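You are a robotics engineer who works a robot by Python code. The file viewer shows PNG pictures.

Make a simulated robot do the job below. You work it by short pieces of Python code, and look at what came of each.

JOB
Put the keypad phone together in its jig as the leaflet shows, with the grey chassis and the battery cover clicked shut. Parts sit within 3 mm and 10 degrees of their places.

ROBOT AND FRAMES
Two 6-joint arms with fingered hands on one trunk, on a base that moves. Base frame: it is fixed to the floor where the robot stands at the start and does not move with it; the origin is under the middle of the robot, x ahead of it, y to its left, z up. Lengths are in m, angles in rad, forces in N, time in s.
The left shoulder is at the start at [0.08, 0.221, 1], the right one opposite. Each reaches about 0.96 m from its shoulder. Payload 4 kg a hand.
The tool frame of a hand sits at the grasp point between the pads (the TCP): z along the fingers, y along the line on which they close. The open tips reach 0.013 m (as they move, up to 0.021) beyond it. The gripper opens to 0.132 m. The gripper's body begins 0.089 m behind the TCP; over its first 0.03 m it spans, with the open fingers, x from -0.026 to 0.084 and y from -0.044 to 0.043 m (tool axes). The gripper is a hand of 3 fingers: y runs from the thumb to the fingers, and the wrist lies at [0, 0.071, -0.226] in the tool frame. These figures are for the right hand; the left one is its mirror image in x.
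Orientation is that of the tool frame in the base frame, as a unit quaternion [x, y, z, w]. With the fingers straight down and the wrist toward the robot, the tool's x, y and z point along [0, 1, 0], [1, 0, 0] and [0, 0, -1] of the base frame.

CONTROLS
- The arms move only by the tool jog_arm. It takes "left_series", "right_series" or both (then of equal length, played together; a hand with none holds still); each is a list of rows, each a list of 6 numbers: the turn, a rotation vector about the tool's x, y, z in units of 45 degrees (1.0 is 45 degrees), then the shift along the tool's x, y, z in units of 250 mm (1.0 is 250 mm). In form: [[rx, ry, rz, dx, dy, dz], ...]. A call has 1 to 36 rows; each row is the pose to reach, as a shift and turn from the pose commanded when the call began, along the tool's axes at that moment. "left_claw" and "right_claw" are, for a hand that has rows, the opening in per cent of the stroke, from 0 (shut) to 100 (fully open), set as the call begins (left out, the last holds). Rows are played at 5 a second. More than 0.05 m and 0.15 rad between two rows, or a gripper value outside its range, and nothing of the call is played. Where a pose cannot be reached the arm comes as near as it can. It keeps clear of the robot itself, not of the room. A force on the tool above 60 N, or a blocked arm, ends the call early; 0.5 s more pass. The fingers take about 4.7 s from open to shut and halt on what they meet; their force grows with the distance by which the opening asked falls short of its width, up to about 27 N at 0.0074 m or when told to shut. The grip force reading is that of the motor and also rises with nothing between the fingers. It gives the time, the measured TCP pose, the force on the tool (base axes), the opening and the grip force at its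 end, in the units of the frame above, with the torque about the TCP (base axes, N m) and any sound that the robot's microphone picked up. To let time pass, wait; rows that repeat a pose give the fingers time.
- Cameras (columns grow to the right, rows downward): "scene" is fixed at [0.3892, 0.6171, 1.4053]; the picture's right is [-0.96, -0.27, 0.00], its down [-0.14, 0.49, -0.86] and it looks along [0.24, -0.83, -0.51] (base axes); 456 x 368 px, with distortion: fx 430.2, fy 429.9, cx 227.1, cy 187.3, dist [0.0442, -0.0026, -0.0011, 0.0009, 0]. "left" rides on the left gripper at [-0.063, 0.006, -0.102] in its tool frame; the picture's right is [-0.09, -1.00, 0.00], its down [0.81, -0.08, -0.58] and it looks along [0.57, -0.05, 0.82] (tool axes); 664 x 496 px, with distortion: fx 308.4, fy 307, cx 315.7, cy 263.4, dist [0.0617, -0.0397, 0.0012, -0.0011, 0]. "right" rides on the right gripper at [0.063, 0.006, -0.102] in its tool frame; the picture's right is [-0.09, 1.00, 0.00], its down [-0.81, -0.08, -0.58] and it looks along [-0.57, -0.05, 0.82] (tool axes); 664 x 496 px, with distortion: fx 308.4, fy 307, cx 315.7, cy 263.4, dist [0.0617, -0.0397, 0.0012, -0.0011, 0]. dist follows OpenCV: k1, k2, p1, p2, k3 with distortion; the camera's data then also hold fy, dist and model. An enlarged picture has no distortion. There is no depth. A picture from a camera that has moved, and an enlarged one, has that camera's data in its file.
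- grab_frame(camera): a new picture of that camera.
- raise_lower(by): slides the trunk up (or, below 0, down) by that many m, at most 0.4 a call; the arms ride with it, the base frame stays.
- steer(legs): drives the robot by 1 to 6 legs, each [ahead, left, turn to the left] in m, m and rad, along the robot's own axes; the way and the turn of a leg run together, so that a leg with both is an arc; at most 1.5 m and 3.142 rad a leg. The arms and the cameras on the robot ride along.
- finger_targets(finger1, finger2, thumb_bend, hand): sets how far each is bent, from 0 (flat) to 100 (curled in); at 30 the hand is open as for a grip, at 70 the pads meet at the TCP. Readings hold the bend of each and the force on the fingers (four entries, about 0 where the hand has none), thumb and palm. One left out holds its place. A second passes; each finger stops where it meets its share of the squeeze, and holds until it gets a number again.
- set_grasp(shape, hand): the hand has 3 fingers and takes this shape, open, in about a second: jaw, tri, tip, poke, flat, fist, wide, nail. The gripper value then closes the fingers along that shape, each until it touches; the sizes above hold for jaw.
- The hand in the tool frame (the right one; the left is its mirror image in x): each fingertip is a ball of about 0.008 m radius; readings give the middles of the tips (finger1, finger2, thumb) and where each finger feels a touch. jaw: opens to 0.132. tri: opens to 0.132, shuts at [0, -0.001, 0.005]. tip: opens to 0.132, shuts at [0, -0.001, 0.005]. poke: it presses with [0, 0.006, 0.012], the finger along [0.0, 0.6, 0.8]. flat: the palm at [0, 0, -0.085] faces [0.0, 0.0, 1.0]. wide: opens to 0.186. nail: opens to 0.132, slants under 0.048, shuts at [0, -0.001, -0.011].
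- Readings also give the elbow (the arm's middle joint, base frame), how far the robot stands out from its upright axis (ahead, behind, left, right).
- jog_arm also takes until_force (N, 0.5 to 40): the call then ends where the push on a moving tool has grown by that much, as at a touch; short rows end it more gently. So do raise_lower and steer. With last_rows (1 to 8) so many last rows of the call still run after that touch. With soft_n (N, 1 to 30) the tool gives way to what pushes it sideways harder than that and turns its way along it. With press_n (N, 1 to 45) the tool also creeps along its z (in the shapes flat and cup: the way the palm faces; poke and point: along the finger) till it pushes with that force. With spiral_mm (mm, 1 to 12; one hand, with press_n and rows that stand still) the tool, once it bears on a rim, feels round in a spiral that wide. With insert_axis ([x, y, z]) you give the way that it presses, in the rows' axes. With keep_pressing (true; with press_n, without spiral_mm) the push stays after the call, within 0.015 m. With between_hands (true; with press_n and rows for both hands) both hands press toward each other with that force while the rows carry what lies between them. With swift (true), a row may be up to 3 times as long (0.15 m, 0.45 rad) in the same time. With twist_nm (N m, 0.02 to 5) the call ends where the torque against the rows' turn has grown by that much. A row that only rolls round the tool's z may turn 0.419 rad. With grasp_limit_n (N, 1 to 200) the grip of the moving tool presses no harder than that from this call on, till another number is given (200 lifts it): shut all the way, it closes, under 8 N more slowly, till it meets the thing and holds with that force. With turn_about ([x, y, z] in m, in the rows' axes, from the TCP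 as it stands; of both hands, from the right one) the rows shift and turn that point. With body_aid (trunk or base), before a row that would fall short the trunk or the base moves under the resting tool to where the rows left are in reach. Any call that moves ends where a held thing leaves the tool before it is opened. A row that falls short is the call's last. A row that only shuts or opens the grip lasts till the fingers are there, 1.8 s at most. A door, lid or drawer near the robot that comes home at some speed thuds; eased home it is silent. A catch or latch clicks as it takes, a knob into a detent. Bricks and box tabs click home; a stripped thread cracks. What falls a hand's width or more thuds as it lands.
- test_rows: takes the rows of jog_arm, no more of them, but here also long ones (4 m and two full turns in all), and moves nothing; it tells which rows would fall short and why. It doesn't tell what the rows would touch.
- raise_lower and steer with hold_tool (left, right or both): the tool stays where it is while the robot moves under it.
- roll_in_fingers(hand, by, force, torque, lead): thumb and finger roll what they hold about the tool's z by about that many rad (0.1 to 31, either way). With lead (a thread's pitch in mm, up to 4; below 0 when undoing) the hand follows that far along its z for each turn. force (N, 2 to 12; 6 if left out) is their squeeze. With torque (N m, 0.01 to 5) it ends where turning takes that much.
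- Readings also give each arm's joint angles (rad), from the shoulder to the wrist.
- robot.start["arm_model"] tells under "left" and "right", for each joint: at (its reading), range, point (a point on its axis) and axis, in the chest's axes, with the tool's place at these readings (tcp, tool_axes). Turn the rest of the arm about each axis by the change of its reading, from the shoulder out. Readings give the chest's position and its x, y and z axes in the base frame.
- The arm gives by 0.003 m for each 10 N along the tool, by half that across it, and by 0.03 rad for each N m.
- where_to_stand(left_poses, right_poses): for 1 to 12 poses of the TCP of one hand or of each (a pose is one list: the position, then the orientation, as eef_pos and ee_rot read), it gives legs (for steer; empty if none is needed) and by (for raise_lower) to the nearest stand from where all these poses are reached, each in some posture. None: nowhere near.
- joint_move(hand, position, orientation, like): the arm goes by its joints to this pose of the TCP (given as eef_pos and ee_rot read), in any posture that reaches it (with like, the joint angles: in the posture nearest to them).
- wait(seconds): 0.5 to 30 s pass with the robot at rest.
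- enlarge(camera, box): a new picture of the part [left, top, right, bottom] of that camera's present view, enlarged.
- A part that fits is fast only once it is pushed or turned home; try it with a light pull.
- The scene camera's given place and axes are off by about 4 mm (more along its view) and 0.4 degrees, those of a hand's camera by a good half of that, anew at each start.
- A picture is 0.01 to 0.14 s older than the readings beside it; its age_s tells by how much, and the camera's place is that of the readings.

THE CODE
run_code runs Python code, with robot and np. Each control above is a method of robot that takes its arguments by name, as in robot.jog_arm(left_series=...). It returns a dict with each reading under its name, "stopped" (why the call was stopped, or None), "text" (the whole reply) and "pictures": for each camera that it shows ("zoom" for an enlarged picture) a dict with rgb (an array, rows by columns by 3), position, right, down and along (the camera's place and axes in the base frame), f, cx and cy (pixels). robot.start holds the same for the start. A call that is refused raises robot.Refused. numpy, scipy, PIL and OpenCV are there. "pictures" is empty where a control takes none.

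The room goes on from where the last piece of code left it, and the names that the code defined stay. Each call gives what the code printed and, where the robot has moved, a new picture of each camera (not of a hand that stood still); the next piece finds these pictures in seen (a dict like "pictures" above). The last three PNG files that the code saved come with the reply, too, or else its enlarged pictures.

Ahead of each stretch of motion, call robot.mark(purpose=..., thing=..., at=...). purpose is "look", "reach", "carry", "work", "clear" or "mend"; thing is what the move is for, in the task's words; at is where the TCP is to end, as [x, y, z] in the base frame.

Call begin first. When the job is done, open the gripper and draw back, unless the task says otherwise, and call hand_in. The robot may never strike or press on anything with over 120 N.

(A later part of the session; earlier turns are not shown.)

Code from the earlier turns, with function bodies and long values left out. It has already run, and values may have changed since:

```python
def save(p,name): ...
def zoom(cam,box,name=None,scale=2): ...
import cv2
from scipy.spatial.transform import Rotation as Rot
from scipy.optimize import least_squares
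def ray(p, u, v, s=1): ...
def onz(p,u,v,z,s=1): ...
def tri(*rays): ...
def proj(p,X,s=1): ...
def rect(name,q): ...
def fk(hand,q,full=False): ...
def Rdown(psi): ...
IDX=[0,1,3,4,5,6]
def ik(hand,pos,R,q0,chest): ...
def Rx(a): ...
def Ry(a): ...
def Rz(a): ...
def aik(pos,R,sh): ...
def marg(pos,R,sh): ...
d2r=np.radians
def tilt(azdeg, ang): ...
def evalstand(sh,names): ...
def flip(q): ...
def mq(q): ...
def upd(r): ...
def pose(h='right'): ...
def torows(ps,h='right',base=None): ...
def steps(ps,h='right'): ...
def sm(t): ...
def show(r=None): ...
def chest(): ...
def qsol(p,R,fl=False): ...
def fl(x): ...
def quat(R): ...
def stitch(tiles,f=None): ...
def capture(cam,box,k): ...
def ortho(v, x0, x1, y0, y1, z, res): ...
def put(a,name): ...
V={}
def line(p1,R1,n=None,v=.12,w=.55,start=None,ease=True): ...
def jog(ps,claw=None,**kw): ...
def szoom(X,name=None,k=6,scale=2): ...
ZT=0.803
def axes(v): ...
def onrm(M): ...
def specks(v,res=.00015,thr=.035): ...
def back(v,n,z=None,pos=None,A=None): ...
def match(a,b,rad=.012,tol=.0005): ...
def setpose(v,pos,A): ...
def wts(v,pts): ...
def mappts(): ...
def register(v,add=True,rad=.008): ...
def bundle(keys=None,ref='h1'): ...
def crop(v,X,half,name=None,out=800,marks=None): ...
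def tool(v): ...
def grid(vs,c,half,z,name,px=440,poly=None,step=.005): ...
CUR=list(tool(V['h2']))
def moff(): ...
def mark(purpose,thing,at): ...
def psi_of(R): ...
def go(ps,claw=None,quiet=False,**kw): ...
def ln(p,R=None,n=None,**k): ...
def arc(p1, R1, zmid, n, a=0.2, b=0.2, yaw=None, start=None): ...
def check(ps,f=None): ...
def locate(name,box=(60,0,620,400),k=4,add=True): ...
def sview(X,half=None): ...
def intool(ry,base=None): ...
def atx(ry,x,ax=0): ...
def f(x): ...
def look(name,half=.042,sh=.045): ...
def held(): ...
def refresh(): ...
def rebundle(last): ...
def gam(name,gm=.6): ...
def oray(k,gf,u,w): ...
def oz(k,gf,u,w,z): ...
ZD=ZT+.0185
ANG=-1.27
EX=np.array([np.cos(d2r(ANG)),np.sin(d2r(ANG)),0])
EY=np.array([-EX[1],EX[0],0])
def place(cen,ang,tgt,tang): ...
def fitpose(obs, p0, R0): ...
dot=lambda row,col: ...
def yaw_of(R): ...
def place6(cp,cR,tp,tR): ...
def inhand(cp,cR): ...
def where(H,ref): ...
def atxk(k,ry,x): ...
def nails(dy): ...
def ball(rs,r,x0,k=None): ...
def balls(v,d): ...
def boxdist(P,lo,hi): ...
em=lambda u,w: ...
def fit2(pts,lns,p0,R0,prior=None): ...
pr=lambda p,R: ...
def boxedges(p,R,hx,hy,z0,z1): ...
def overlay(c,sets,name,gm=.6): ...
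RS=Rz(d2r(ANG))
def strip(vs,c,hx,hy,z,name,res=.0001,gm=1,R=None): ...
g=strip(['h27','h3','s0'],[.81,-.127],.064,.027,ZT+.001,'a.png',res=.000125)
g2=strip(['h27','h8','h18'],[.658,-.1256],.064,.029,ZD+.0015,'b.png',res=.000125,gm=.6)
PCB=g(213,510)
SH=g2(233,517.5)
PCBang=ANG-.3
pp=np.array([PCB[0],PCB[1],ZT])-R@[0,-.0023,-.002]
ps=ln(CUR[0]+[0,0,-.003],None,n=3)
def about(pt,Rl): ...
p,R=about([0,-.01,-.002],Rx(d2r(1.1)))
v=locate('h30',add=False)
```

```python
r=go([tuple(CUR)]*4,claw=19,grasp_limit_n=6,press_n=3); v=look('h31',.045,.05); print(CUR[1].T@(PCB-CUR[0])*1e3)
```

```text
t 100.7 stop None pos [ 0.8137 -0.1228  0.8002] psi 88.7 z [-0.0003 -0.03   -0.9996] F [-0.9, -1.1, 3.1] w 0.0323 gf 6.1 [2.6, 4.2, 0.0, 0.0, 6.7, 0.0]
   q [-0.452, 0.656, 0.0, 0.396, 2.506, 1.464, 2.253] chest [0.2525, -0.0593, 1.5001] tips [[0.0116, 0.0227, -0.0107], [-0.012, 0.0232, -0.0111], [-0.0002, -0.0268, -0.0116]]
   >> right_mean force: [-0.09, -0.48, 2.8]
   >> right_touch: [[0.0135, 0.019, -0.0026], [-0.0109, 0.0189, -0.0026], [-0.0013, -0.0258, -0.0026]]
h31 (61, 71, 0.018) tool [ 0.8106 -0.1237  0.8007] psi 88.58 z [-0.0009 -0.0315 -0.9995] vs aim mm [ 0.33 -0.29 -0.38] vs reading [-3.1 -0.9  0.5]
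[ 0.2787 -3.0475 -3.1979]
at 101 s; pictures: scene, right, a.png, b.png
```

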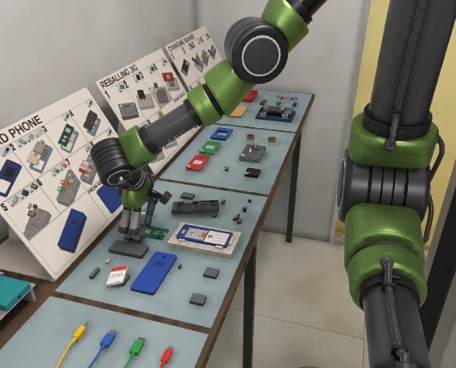

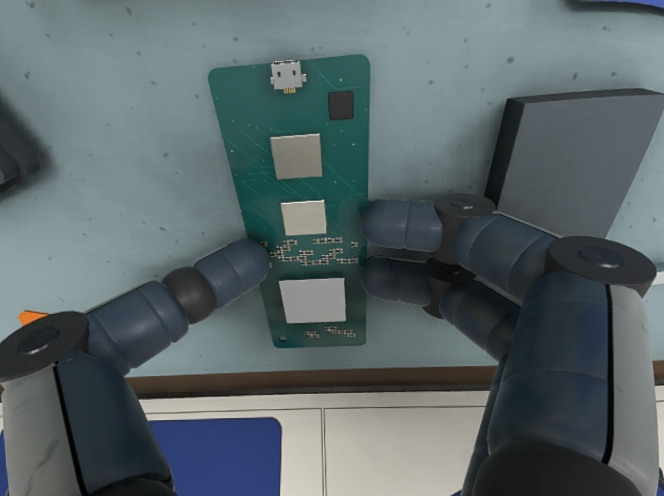

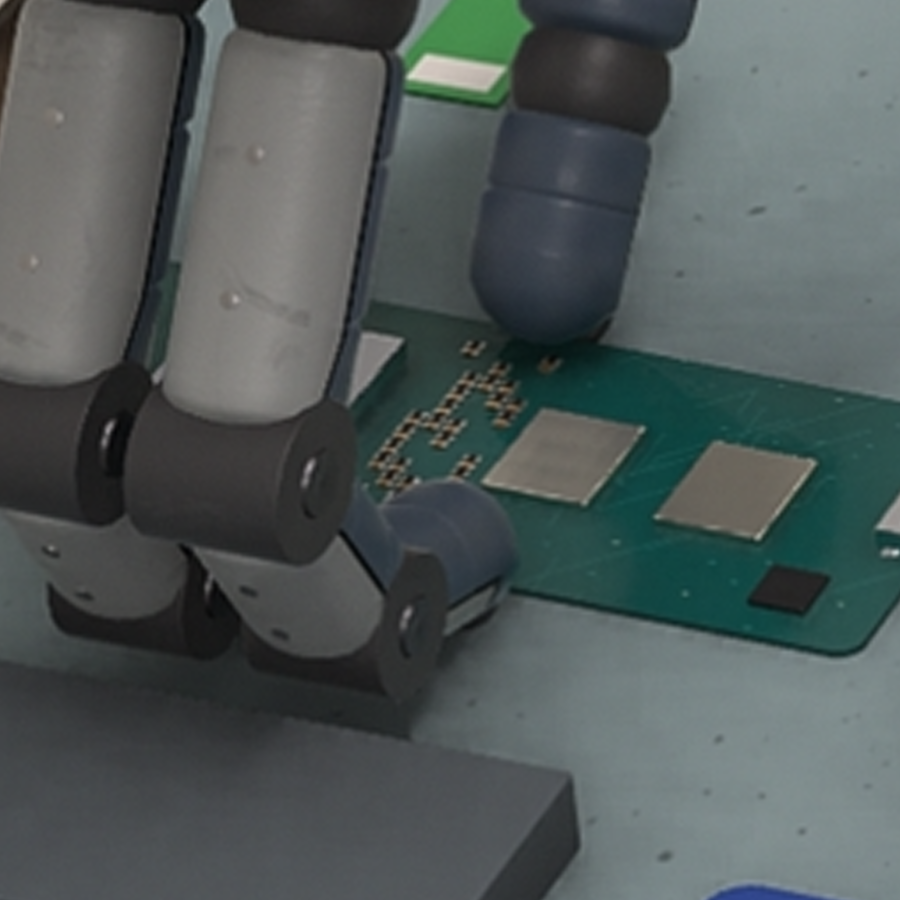

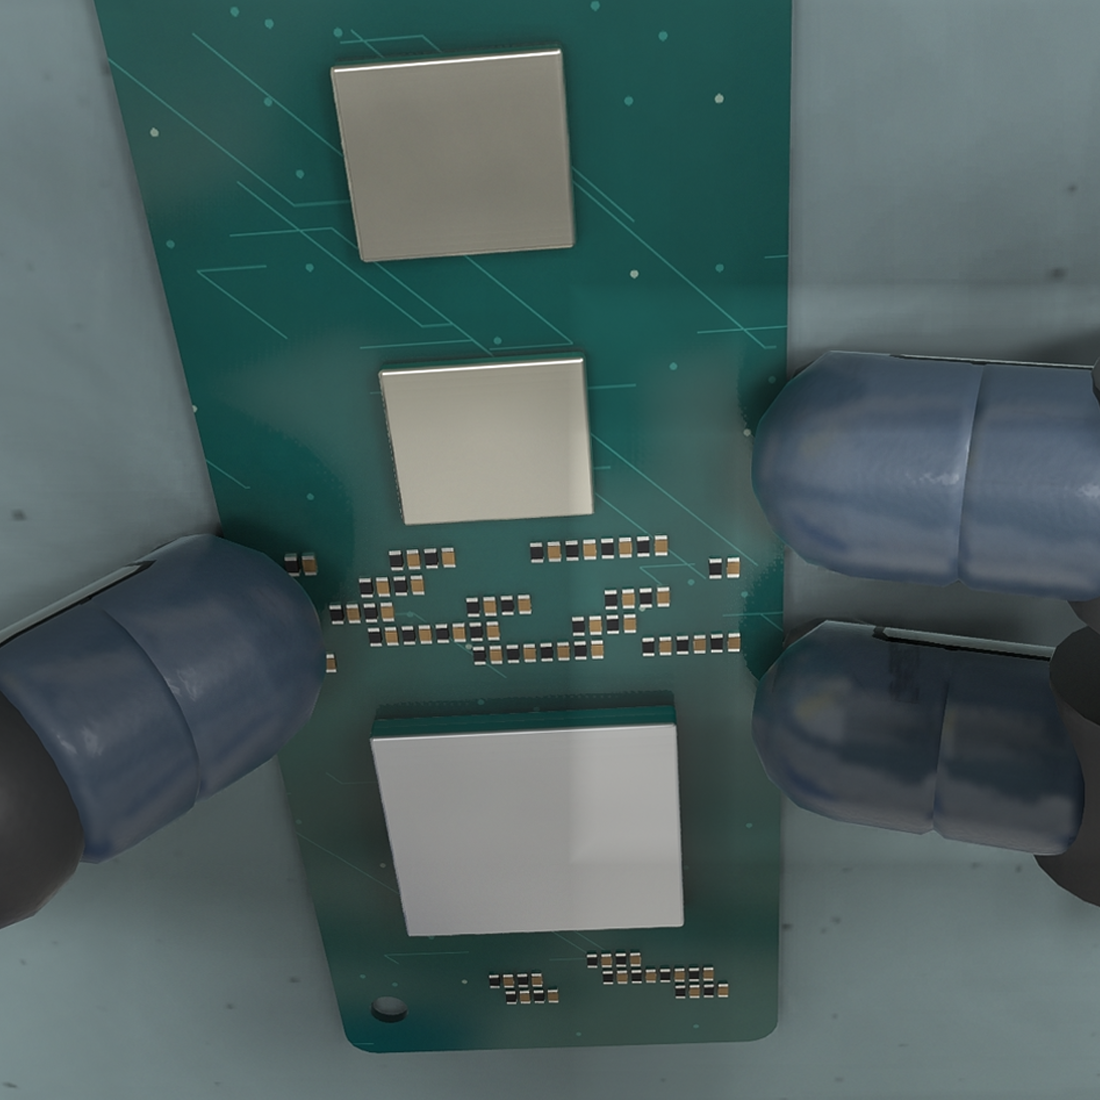

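```python
H=inhand(PCB+[0,-.0004,0],Rz(d2r(PCBang)))
p,R=place6(PCB+[0,-.0004,0],Rz(d2r(PCBang)),SH+[0,0,.008],RS)
mark('carry','circuit board',p-[0,0,.005])
r=go(ln(CUR[0]+[0,0,.014],None,n=6))
if held() and not r['stopped']:
    ps=arc(p,R,.838,20,a=.22,b=.2)
    if check(ps): r=go(ps)
v=look('h32',.06,.07); where(H,SH)
```

```text
t 102.5 stop None pos [ 0.8135 -0.1233  0.8133] psi 88.5 z [-0.0024 -0.032  -0.9995] F [-0.2, 0.3, 0.1] w 0.0319 gf 6.4 [2.5, 2.9, 0.1, 0.0, 5.4, 0.0]
   q [-0.452, 0.579, 0.0, 0.588, 2.508, 1.559, 2.185] chest [0.2525, -0.0597, 1.4992] tips [[0.0124, 0.0244, -0.0102], [-0.0122, 0.0231, -0.0101], [-0.0002, -0.0268, -0.0116]]
   >> right_touch: [[0.0134, 0.0183, -0.0032], [-0.0109, 0.0189, -0.0034], [-0.0013, -0.025, -0.0023]]
step 0.015 0.001 margins [0.25, 0.3, 0.35, 0.28, 0.22, 0.18, 0.14, 0.12, 0.12, 0.12, 0.13] [-0.6215  0.0855  0.      1.3606  2.5459  1.8813  2.1525]
every row is in reach
t 106.7 stop None pos [ 0.6587 -0.1228  0.826 ] psi 88.6 z [-0.0024 -0.03   -0.9995] F [0.4, 0.0, -0.2] w 0.0317 gf 6.0 [2.8, 2.9, 0.0, 0.0, 5.7, 0.1]
   q [-0.62, 0.087, 0.0, 1.356, 2.55, 1.878, 2.157] chest [0.2517, -0.0593, 1.5006] tips [[0.0116, 0.0225, -0.011], [-0.0119, 0.0232, -0.011], [-0.0006, -0.026, -0.0109]]
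   >> right_touch: [[0.0126, 0.0183, -0.0047], [-0.0099, 0.0182, -0.0042], [-0.001, -0.0258, -0.0006]]
h32 (72, 109, 0.026) tool [ 0.6561 -0.1232  0.8258] psi 88.60 z [-0.0025 -0.0334 -0.9994] vs aim mm [-1.54 -0.83 -0.42] vs reading [-2.6 -0.4 -0.2]
part off mm [-1.53 -0.86  7.58] yaw off -0.28 normal [0.0017 0.0019 1.    ]
at 107 s; pictures: scene, right, a.png, b.png
```

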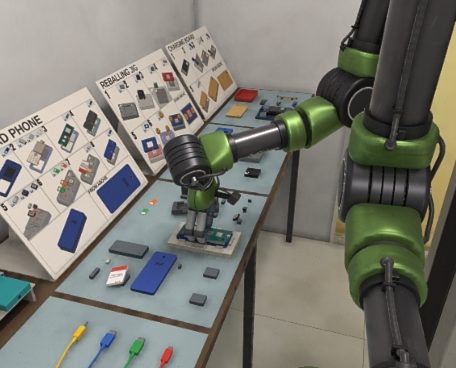

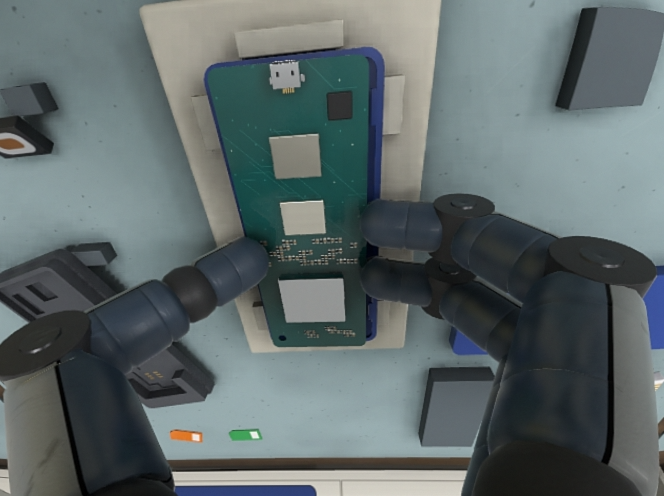

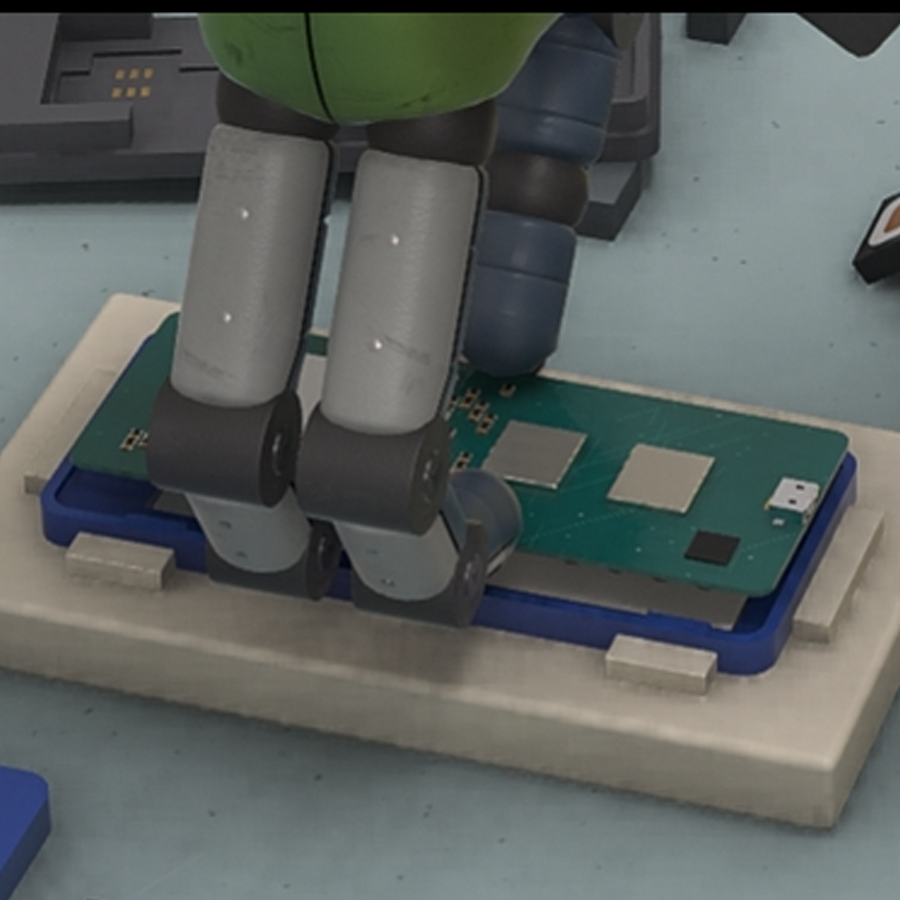

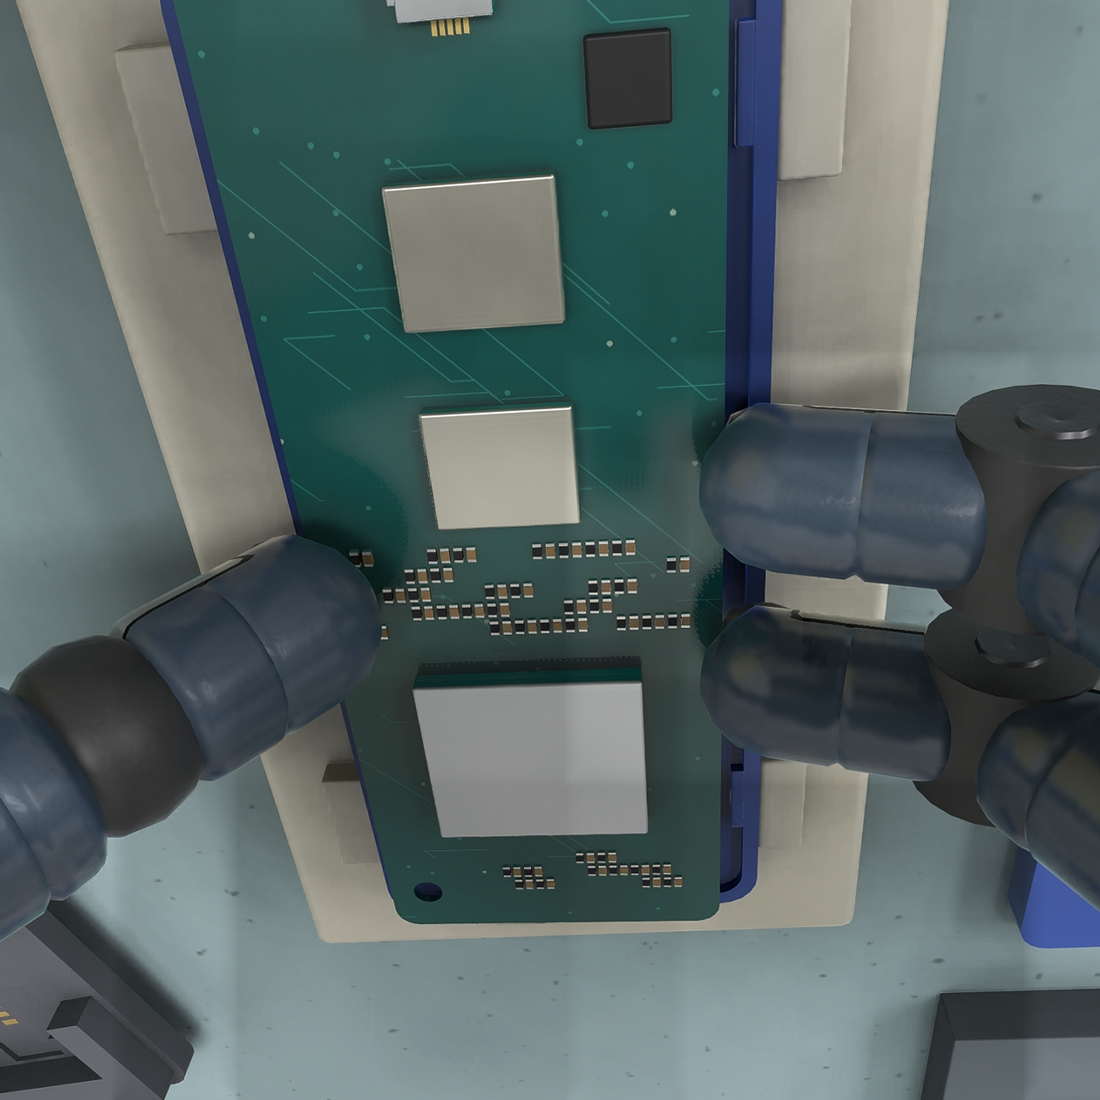

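```python
def plane(v,p,R,hx,hy,res):
    a=hx-np.arange(int(round(2*hx/res)))*res; b=hy-np.arange(int(round(2*hy/res)))*res
    A_,B_=np.meshgrid(a,b,indexing='ij'); X=p+A_.ravel()[:,None]*R[:,0]+B_.ravel()[:,None]*R[:,1]
    uv=proj(v,X).astype(np.float32).reshape(*A_.shape,2)
    return cv2.remap(np.asarray(v['rgb']).astype('uint8'),uv[...,0],uv[...,1],cv2.INTER_CUBIC)
def planes(items,hx,hy,res,name,gm=1,rects=()):
    ims=[]
    for n,(v,p,R) in enumerate(items):
        im=np.ascontiguousarray(((plane(V[v] if isinstance(v,str) else v,np.array(p),R,hx,hy,res)/255.)**gm*255).astype('uint8'))
        for cx,cy,ax,ay in (rects[n] if n<len(rects) else ()):
            for i in(1,-1):
                for j in(1,-1):
                    c=np.array([(hy-cy-j*ay)/res,(hx-cx-i*ax)/res])
                    for d in([j*min(ay/res*.4,40),0],[0,i*min(ax/res*.4,40)]): cv2.line(im,tuple(map(int,np.round(c*16))),tuple(map(int,np.round((c+d)*16))),(255,0,0),1,cv2.LINE_AA,4)
        ims.append(im)
    put(np.hstack(ims),name)
def track(ref,rp,rR,v,p,R,hx,hy,res=.0001,w=20,s=20,thr=.8,prior=None):
    hp=lambda im:(lambda g:cv2.GaussianBlur(g,(0,0),1.2)-cv2.GaussianBlur(g,(0,0),6))(np.log(im.astype(np.float32).sum(2)+20))
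    A_=hp(plane(ref,rp,rR,hx+s*res,hy+s*res,res))
    m=np.zeros(A_.shape,'uint8'); m[w+s:-w-s,w+s:-w-s]=1
    pts=cv2.goodFeaturesToTrack(A_,200,.003,w,mask=m,blockSize=9)[:,0].astype(int)
    for it in range(2):
        B_=hp(plane(v,p,R,hx+s*res,hy+s*res,res)); M=[];D=[]
        for u,t in pts:
            c=cv2.matchTemplate(B_[t-w-s:t+w+s+1,u-w-s:u+w+s+1],A_[t-w:t+w+1,u-w:u+w+1],cv2.TM_CCOEFF_NORMED); i,j=np.unravel_index(c.argmax(),c.shape)
            if c[i,j]<thr or min(i,j)<1 or i>=c.shape[0]-1 or j>=c.shape[1]-1: continue
            di=i-s+.5*(c[i-1,j]-c[i+1,j])/(c[i-1,j]-2*c[i,j]+c[i+1,j]); dj=j-s+.5*(c[i,j-1]-c[i,j+1])/(c[i,j-1]-2*c[i,j]+c[i,j+1])
            mm=np.array([hx+(s-t)*res,hy+(s-u)*res,0]); X=p+R@(mm-[di*res,dj*res,0]); d=X-v['position']; M.append(mm); D.append(d/np.linalg.norm(d))
        M=np.array(M);D=np.array(D); p0,R0=p,R
        def f(x):
            Rr=Rot.from_rotvec(x[3:]).as_matrix()@R0; e=np.cross(p0+x[:3]+M@Rr.T-v['position'],D).ravel()/3e-5
            return e if prior is None else np.r_[e,prior(p0+x[:3],Rr)]
        so=least_squares(f,np.zeros(6),x_scale=1e-3); so=least_squares(f,so.x,x_scale=1e-3,loss='cauchy'); p=p0+so.x[:3]; R=Rot.from_rotvec(so.x[3:]).as_matrix()@R0
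    print('track n',len(M),'res mm %.3f'%(np.median(abs(so.fun))*.03),p,'yaw %.2f'%yaw_of(R),R[:,2]); return p,R
bp,bR=track(V['h28'],PCB,Rz(d2r(PCBang)),V['h32'],CUR[0]+CUR[1]@H[0],CUR[1]@H[1],.057,.022)
H=inhand(bp,bR); where(H,SH)
planes([('h28',PCB,Rz(d2r(PCBang))),('h32',bp,bR),('h32',SH+[0,0,.0015],RS)],.063,.028,.000125,'a.png',.7,[[(0,0,.0575,.022)]]*2+[[(0,0,.06,.026)]])
```

```text
track n 141 res mm 0.008 [ 0.6557 -0.127   0.829 ] yaw -1.77 [ 0.0004 -0.0206  0.9998]
part off mm [-1.57 -1.35  7.49] yaw off -0.50 normal [ 0.0004 -0.0206  0.9998]
at 107 s; pictures: a.png
```

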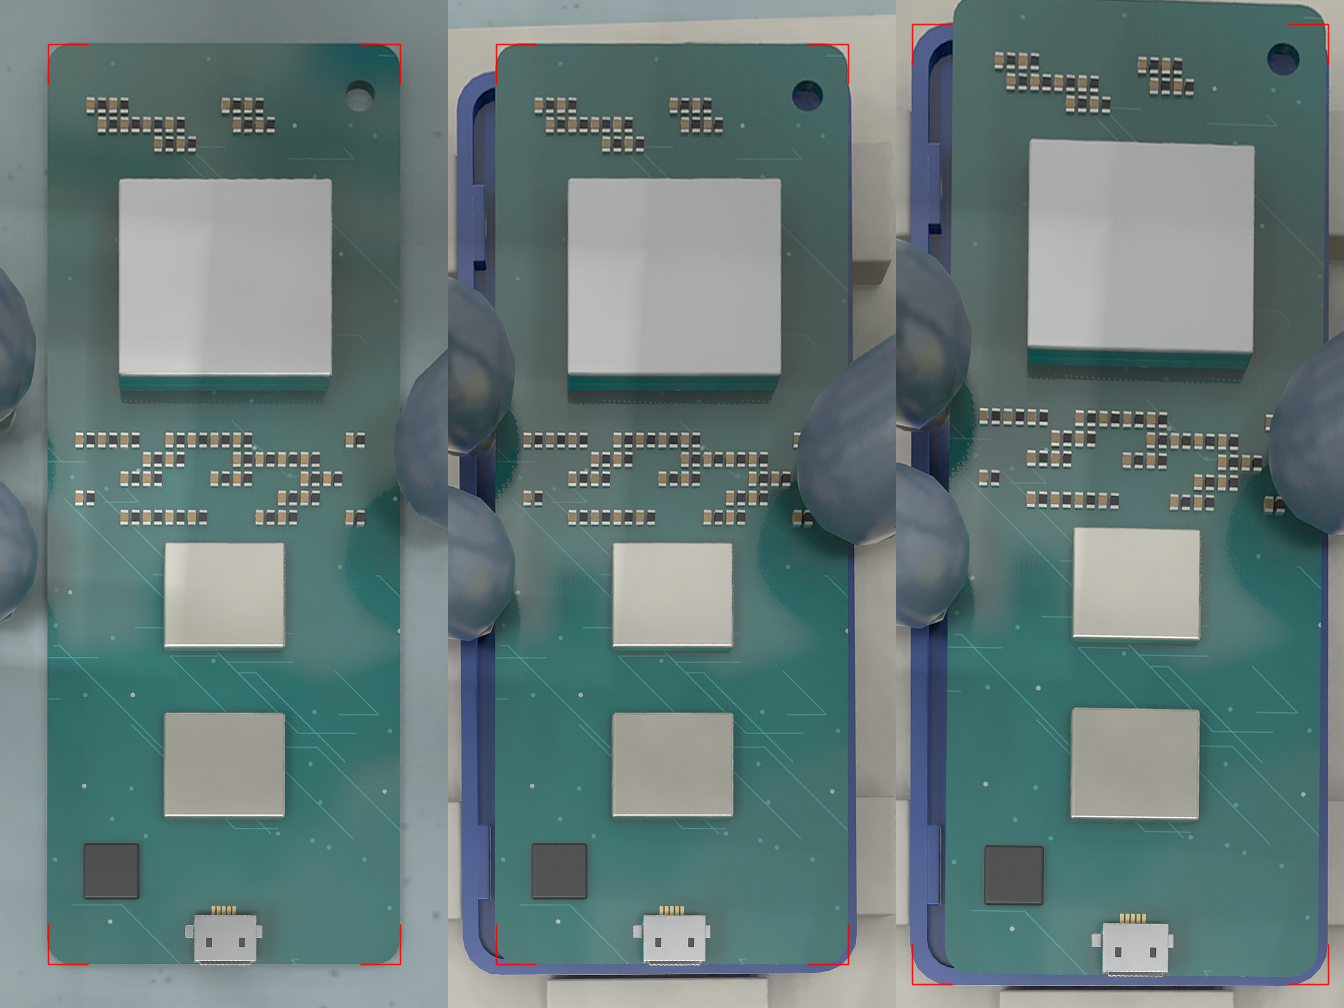

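```python
def swoop(p,R,n=6,k=.6):
    p0,R0=CUR; p=np.array(p,float); rv=Rot.from_matrix(R0.T@R).as_rotvec(); out=[]
    for i in range(1,n+1):
        s=sm(i/n/k); q=p0+(p-p0)*s; q[2]=p0[2]+(p[2]-p0[2])*sm(i/n)**1.5; out.append((q,R0@Rot.from_rotvec(rv*s).as_matrix()))
    return out
SH=SH+EY*.0001
p,R=place(bp,yaw_of(bR),SH+[0,0,.0034],ANG)
r=go(swoop(p,R)); v=look('h33',.06,.07); bp,bR=where(H,SH)
```

```text
t 108.4 stop None pos [ 0.6619 -0.1215  0.8209] psi 89.5 z [ 0.0019 -0.03   -0.9995] F [0.4, 0.8, -0.7] w 0.0317 gf 5.8 [2.7, 2.8, 0.0, 0.0, 5.5, 0.1]
   q [-0.625, 0.093, 0.0, 1.339, 2.546, 1.857, 2.161] chest [0.2517, -0.0593, 1.5006] tips [[0.0116, 0.0225, -0.011], [-0.0119, 0.0232, -0.011], [-0.0006, -0.026, -0.0109]]
   >> right_touch: [[0.0128, 0.0192, -0.0031], [-0.0106, 0.0175, -0.0039], [-0.0013, -0.0246, -0.0015]]
h33 (85, 104, 0.021) tool [ 0.6581 -0.121   0.8219] psi 89.41 z [ 0.0042 -0.0329 -0.9994] vs aim mm [0.42 0.78 0.23] vs reading [-3.8  0.5  1. ]
part off mm [0.41 0.79 3.63] yaw off 0.32 normal [-0.0056 -0.021   0.9998]
at 108 s; pictures: scene, right, a.png, b.png
```

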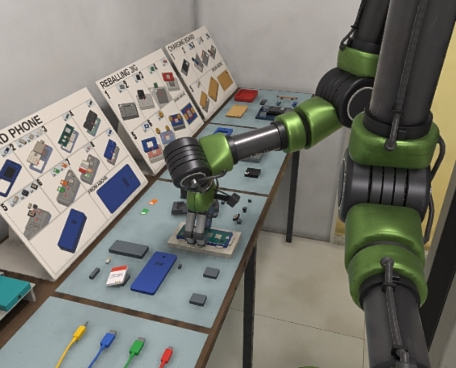

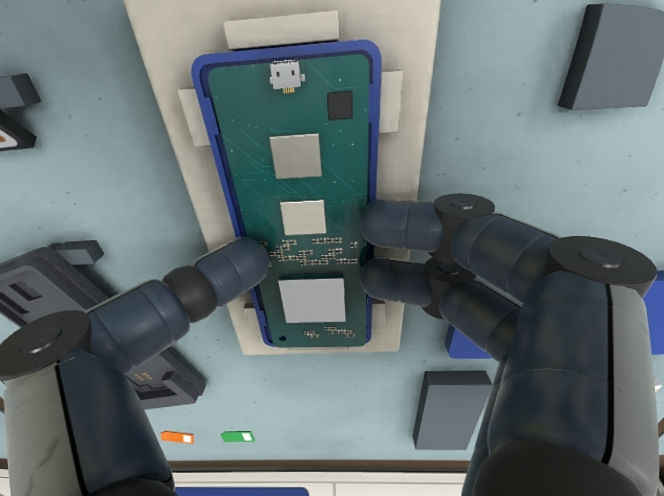

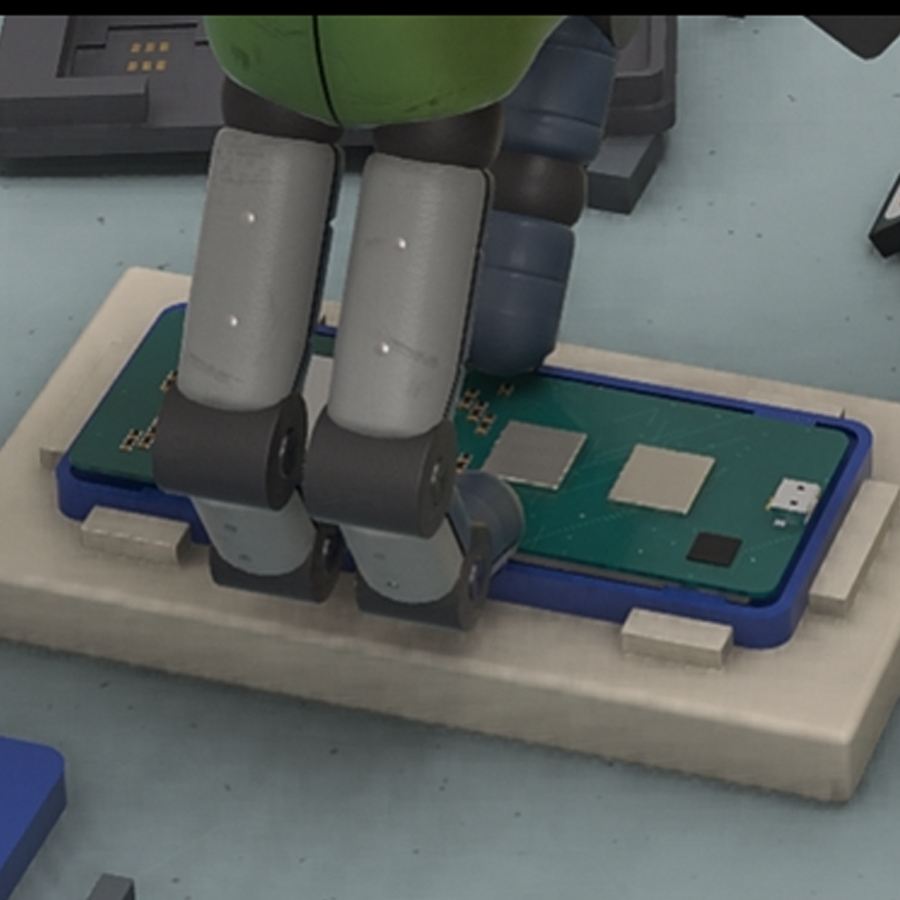

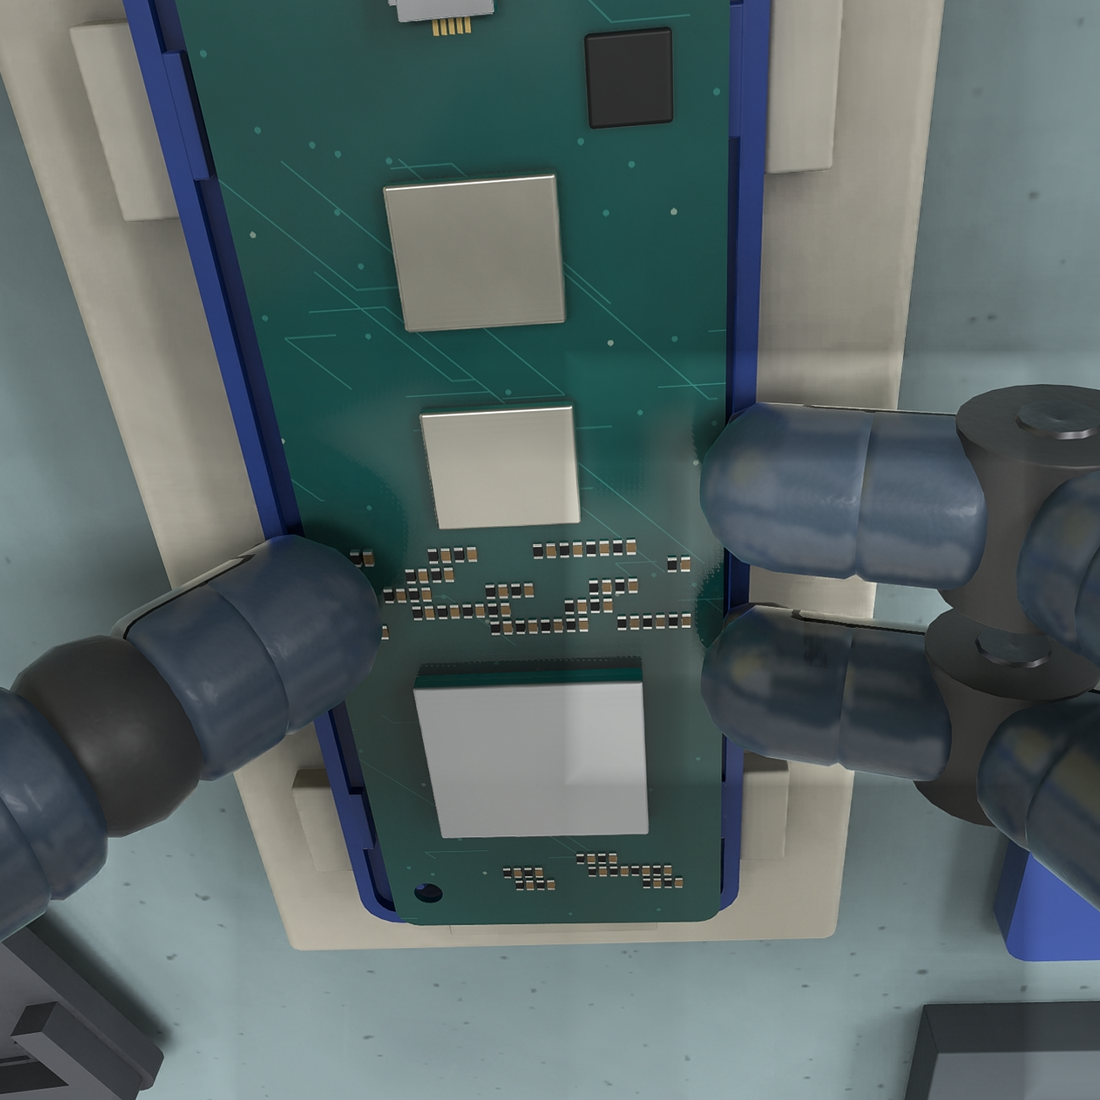

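```python
ks=[k for k in V if 'aim' in V[k]]
for a,b in zip(ks,ks[1:]):
    if b in('h4','h5','h11','h29','h30','h31'): continue
    q0=qsol(*tool(V[a]),True); qa=qsol(*V[b]['aim'],True); q1=qsol(*tool(V[b]),True)
    print(b,'cmd',np.round((qa-q0)[IDX]*1e3,1),'act-cmd',np.round((q1-qa)[IDX]*1e3,1),np.round((tool(V[b])[0]-V[b]['aim'][0])*1e3,2))
bp,bR=track(V['h28'],PCB,Rz(d2r(PCBang)),V['h33'],bp,bR,.057,.022); H=inhand(bp,bR); where(H,SH)
```

```text
h6 cmd [-519.6 -336.5  457.7  -99.1  188.4  180.1] act-cmd [ 0.3  0.7  2.9  1.5  4.2 -2.6] [0.27 0.   1.11]
h7 cmd [ -2.5   5.4 -26.8  -9.4 -18.   15.5] act-cmd [-0.3  0.  -1.2 -0.3 -1.5 -1. ] [-0.06 -0.02 -0.38]
h8 cmd [  0.2  -9.3  62.4  17.4  48.3 -28.2] act-cmd [ 0.2  2.2 -5.  -0.8 -2.6  1.7] [ 0.63  0.34 -0.97]
h9 cmd [-381.1   49.  -127.  -208.4  125.9  445.9] act-cmd [ 1.4 -1.1  3.5  2.9 -0.4 -7.9] [ 0.07 -0.43  0.73]
h10 cmd [ 0.   0.3 -2.8 -1.  -2.5  1.8] act-cmd [-3.  -0.   1.  -0.5  2.7  2. ] [-0.77  0.67  0.31]
h12 cmd [-46.1 -62.9  81.4  19.   -3.9 -43. ] act-cmd [ 2.3  0.4 -0.6  5.1  0.3 -0.9] [-0.27 -0.04 -0.36]
h13 cmd [ -5.4  -3.6 -17.2 -18.1 -29.7   8.2] act-cmd [-4.3  1.6 -1.3 -6.7  5.8  4.4] [-0.09  0.11  0.25]
h14 cmd [ 0.  -0.2  0.  -0.2 -0.4  0.2] act-cmd [-0.8 -1.   1.  -1.7 -1.1  0.7] [-0.03 -0.01  0.16]
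h15 cmd [ 279.  -129.   155.8   93.5  -73.7 -202.4] act-cmd [-0.2 -0.2 -3.   1.7 -2.3 -1.7] [-0.71 -0.02 -1.18]
h16 cmd [  9.2  19.  -17.9  22.6  25.5 -18.6] act-cmd [ 5.3 -0.2  1.8  6.1 -2.3 -0.9] [0.74 0.04 0.48]
h17 cmd [-0.8 -0.5 -1.5 -1.4 -1.4  2.1] act-cmd [-0.7  1.1  0.2 -0.6  3.9  1.7] [-0.    0.08  0.28]
h18 cmd [ -0.2 -10.8  68.3  18.1  51.  -32.1] act-cmd [ 0.9 -0.2 -1.6  0.5 -1.5 -0.1] [-0.15 -0.27 -0.63]
h19 cmd [ 564.1  -78.   -62.9  -19.8 -275.7  -67.8] act-cmd [  0.8  -0.5   4.5   6.2   2.2 -12.2] [ 0.07 -0.14  1.27]
h20 cmd [  0.8   3.6 -20.7  -8.7 -15.4  11.3] act-cmd [-2.3  0.6  0.4 -1.8  2.5  2.7] [0.18 0.44 0.24]
h21 cmd [ 0.8  0.4 -1.8 -0.2 -1.6 -0. ] act-cmd [-0.8 -1.4 -0.4 -1.7 -1.7  2.4] [-0.62  0.2  -0.44]
h22 cmd [  4.2 -10.   44.   21.8  28.1 -30. ] act-cmd [ 2.8  1.5 -2.5  1.8 -2.  -2.6] [ 0.42 -0.63 -0.49]
h23 cmd [-515.8  521.4 -485.4  -90.1 1113.7 1712.3] act-cmd [ -2.7   7.7 -12.4  -5.2   0.   -1. ] [ 1.27  0.78 -0.26]
h24 cmd [-0.  -0.2 -9.5  1.3 -8.3  5.5] act-cmd [ 1.5 -0.9  2.4 -0.6 -0.3 -2.2] [ 0.27 -0.51  0.34]
h25 cmd [-1.5  1.2 -5.1  1.1 -2.5  3.5] act-cmd [ 1.2 -0.1  2.3 -1.   1.9 -1.6] [ 0.42 -0.46  0.79]
h26 cmd [-0.5 -1.3  3.7 -0.2  2.3 -0.9] act-cmd [-1.2 -0.3 -2.1  0.9 -1.6  1.7] [-0.61  0.32 -0.87]
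h27 cmd [  0.  -13.7  71.9  -9.3  48.9 -32.9] act-cmd [ 0.2  4.  -6.2  4.2  2.9  8.7] [ 0.36  0.6  -0.36]
h28 cmd [ 107.6  441.  -798.   -52.6 -385.5 -172.8] act-cmd [ -0.5 -12.9  25.7  -1.5   3.7  -7.3] [0.22 0.17 0.36]
h32 cmd [-168.3 -576.4  978.5   43.2  417.5 -105.2] act-cmd [-0.3 -2.1  0.9  1.3  3.9  3.8] [-1.54 -0.83 -0.42]
h33 cmd [ -1.6   7.3 -21.2  -0.3 -15.4   2. ] act-cmd [-3.4 -2.3  3.7 -3.3 -4.3  0.9] [0.42 0.78 0.23]
track n 141 res mm 0.009 [ 0.6577 -0.1248  0.8251] yaw -0.96 [-0.0099 -0.0196  0.9998]
part off mm [0.4  0.86 3.6 ] yaw off 0.31 normal [-0.0099 -0.0196  0.9998]
at 108 s; pictures: none, as the robot has not moved
```

```python
r=go(ln(CUR[0]+[-.00025,-.0006,-.0005],Rz(d2r(-.2))@CUR[1],n=2)); v=look('h34',.06,.07); bp,bR=where(H,SH)
bp,bR=track(V['h28'],PCB,Rz(d2r(PCBang)),v,bp,bR,.057,.022); H=inhand(bp,bR); where(H,SH)
```

```text
t 108.9 stop None pos [ 0.6618 -0.1219  0.8207] psi 89.5 z [ 0.0019 -0.03   -0.9995] F [0.8, -0.4, -1.5] w 0.0321 gf 5.8 [3.0, 3.2, 0.1, 0.0, 6.6, 0.0]
   q [-0.623, 0.093, 0.0, 1.339, 2.546, 1.857, 2.159] chest [0.2517, -0.0593, 1.5006] tips [[0.0123, 0.0239, -0.011], [-0.0126, 0.0246, -0.0105], [0.0003, -0.0266, -0.0122]]
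   >> right_touch: [[0.0133, 0.0182, -0.0025], [-0.0104, 0.0192, -0.0032], [-0.0012, -0.0254, -0.0023]]
h34 (86, 95, 0.024) tool [ 0.658  -0.1215  0.8217] psi 89.40 z [ 0.0035 -0.0327 -0.9995] vs aim mm [0.13 0.14 0.24] vs reading [-3.8  0.4  1. ]
part off mm [0.29 0.4  3.34] yaw off 0.30 normal [-0.0092 -0.0199  0.9998]
track n 141 res mm 0.006 [ 0.6576 -0.1246  0.8249] yaw -0.95 [-0.0083 -0.0025  1.    ]
part off mm [0.29 1.01 3.42] yaw off 0.32 normal [-0.0083 -0.0025  1.    ]
at 109 s; pictures: scene, a.png, b.png
```

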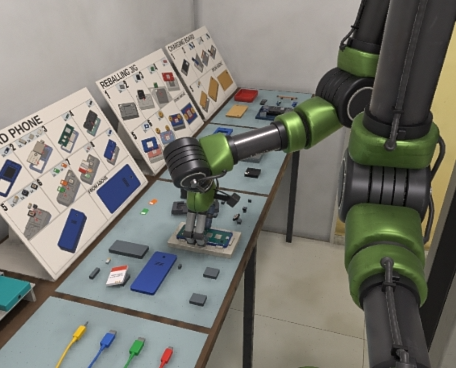

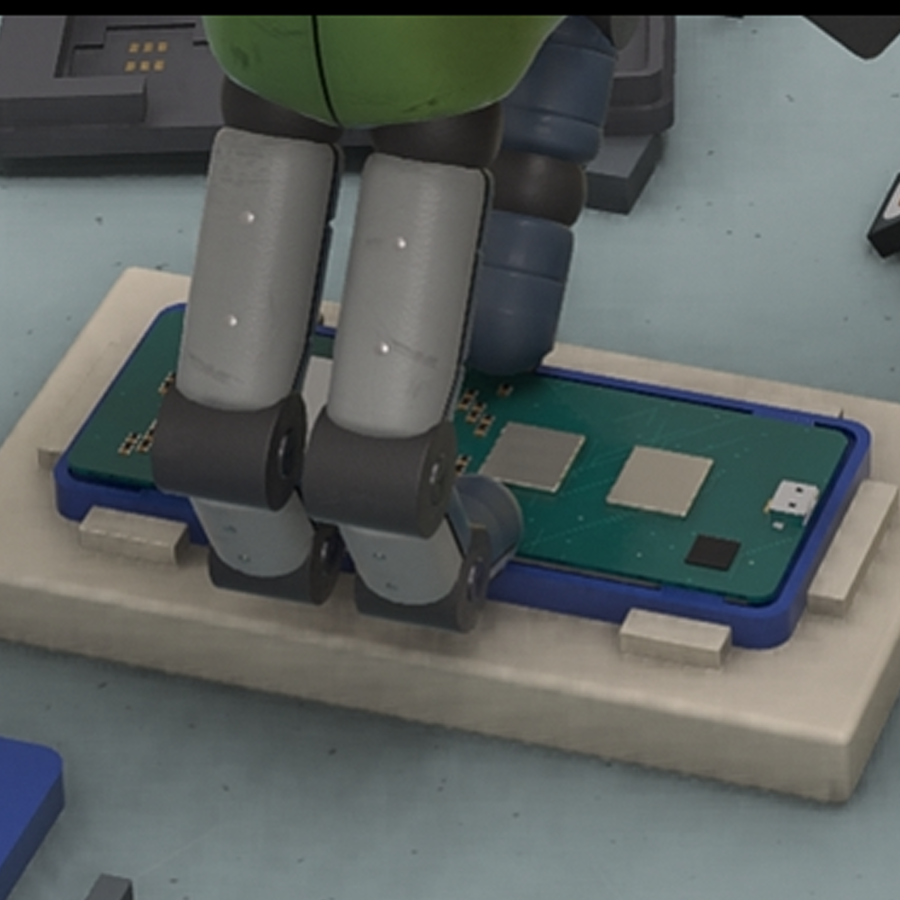

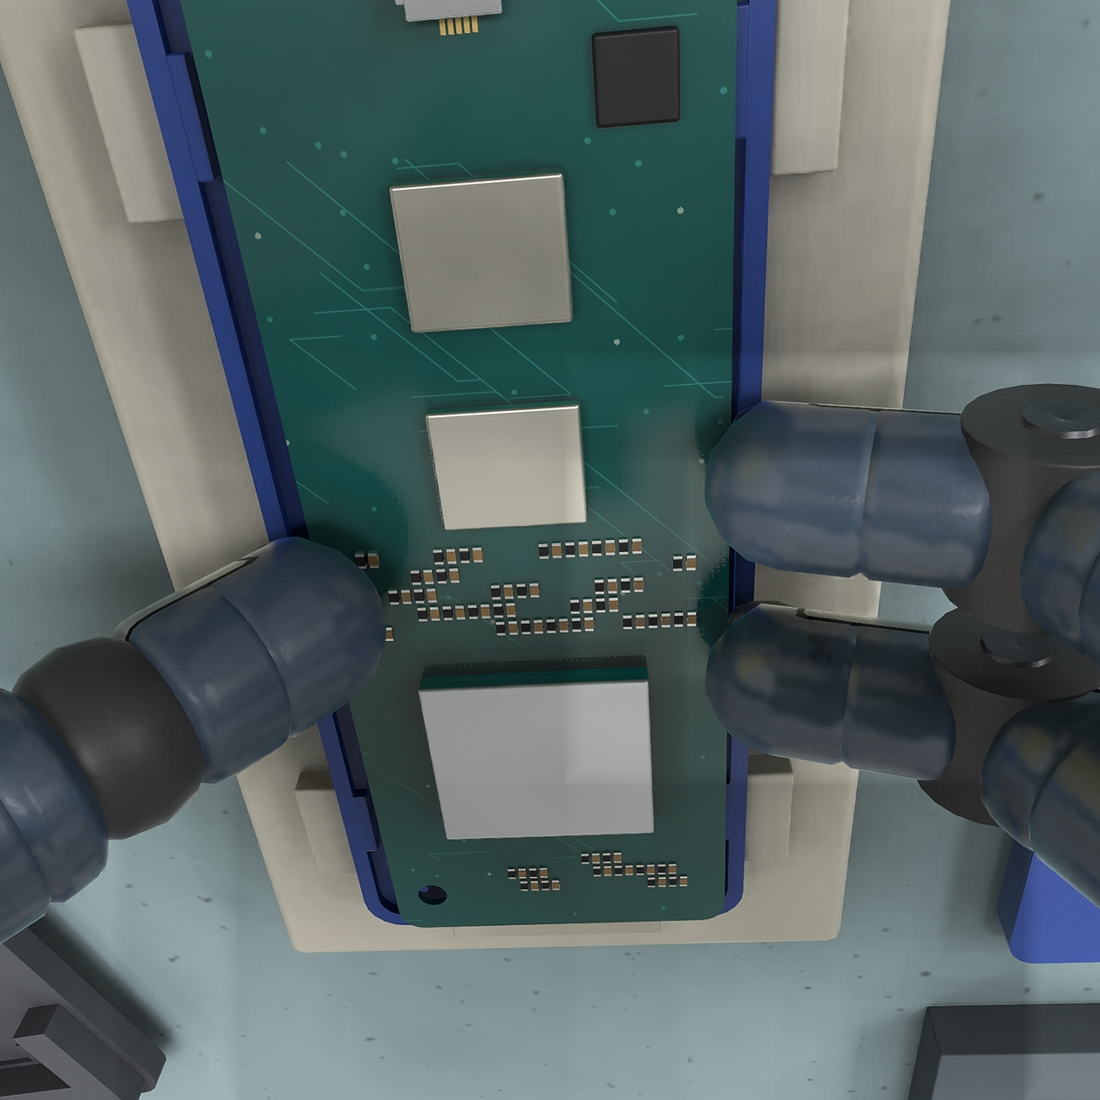

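```python
v=locate('h35',add=False); bp,bR=track(V['h28'],PCB,Rz(d2r(PCBang)),v,bp,bR,.057,.022); H=inhand(bp,bR); where(H,SH)
e=(bp-SH)@RS
r=go(ln(CUR[0]-EX*e[0]*.7-EY*e[1]*.8+[0,0,-.0004],Rz(d2r(-.2))@CUR[1],n=2)); v=look('h36',.06,.07); bp,bR=where(H,SH)
bp,bR=track(V['h28'],PCB,Rz(d2r(PCBang)),v,bp,bR,.057,.022); H=inhand(bp,bR); where(H,SH)
```

```text
h35 (98, 105, 0.023) tool [ 0.658  -0.1215  0.8217] psi 89.40 z [ 0.0035 -0.0328 -0.9995] vs aim mm [-0.  0. -0.] vs reading [-3.8  0.4  1. ]
track n 141 res mm 0.006 [ 0.6576 -0.1246  0.8249] yaw -0.95 [-0.0083 -0.0024  1.    ]
part off mm [0.29 1.01 3.42] yaw off 0.32 normal [-0.0083 -0.0024  1.    ]
t 109.5 stop None pos [ 0.661  -0.1233  0.82  ] psi 89.1 z [ 0.0017 -0.032  -0.9995] F [0.5, -0.7, 0.2] w 0.0321 gf 5.7 [3.5, 3.3, 0.1, 0.0, 6.4, 0.1]
   q [-0.621, 0.093, 0.0, 1.335, 2.548, 1.857, 2.164] chest [0.2517, -0.0593, 1.5006] tips [[0.0123, 0.0239, -0.011], [-0.0126, 0.0246, -0.0105], [0.0003, -0.0266, -0.0122]]
   >> right_touch: [[0.0134, 0.0205, -0.0029], [-0.0099, 0.0192, -0.0026], [-0.0017, -0.0255, -0.0015]]
h36 (86, 104, 0.021) tool [ 0.6577 -0.1226  0.8208] psi 89.02 z [ 0.0029 -0.0333 -0.9994] vs aim mm [-0.06 -0.3  -0.48] vs reading [-3.3  0.7  0.8]
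part off mm [ 0.01 -0.1   2.54] yaw off -0.07 normal [-0.008  -0.0019  1.    ]
track n 139 res mm 0.006 [ 0.6573 -0.1257  0.824 ] yaw -1.33 [-0.0071 -0.0012  1.    ]
part off mm [ 0.01 -0.07  2.54] yaw off -0.06 normal [-0.0071 -0.0012  1.    ]
at 109 s; pictures: scene, a.png, b.png
```

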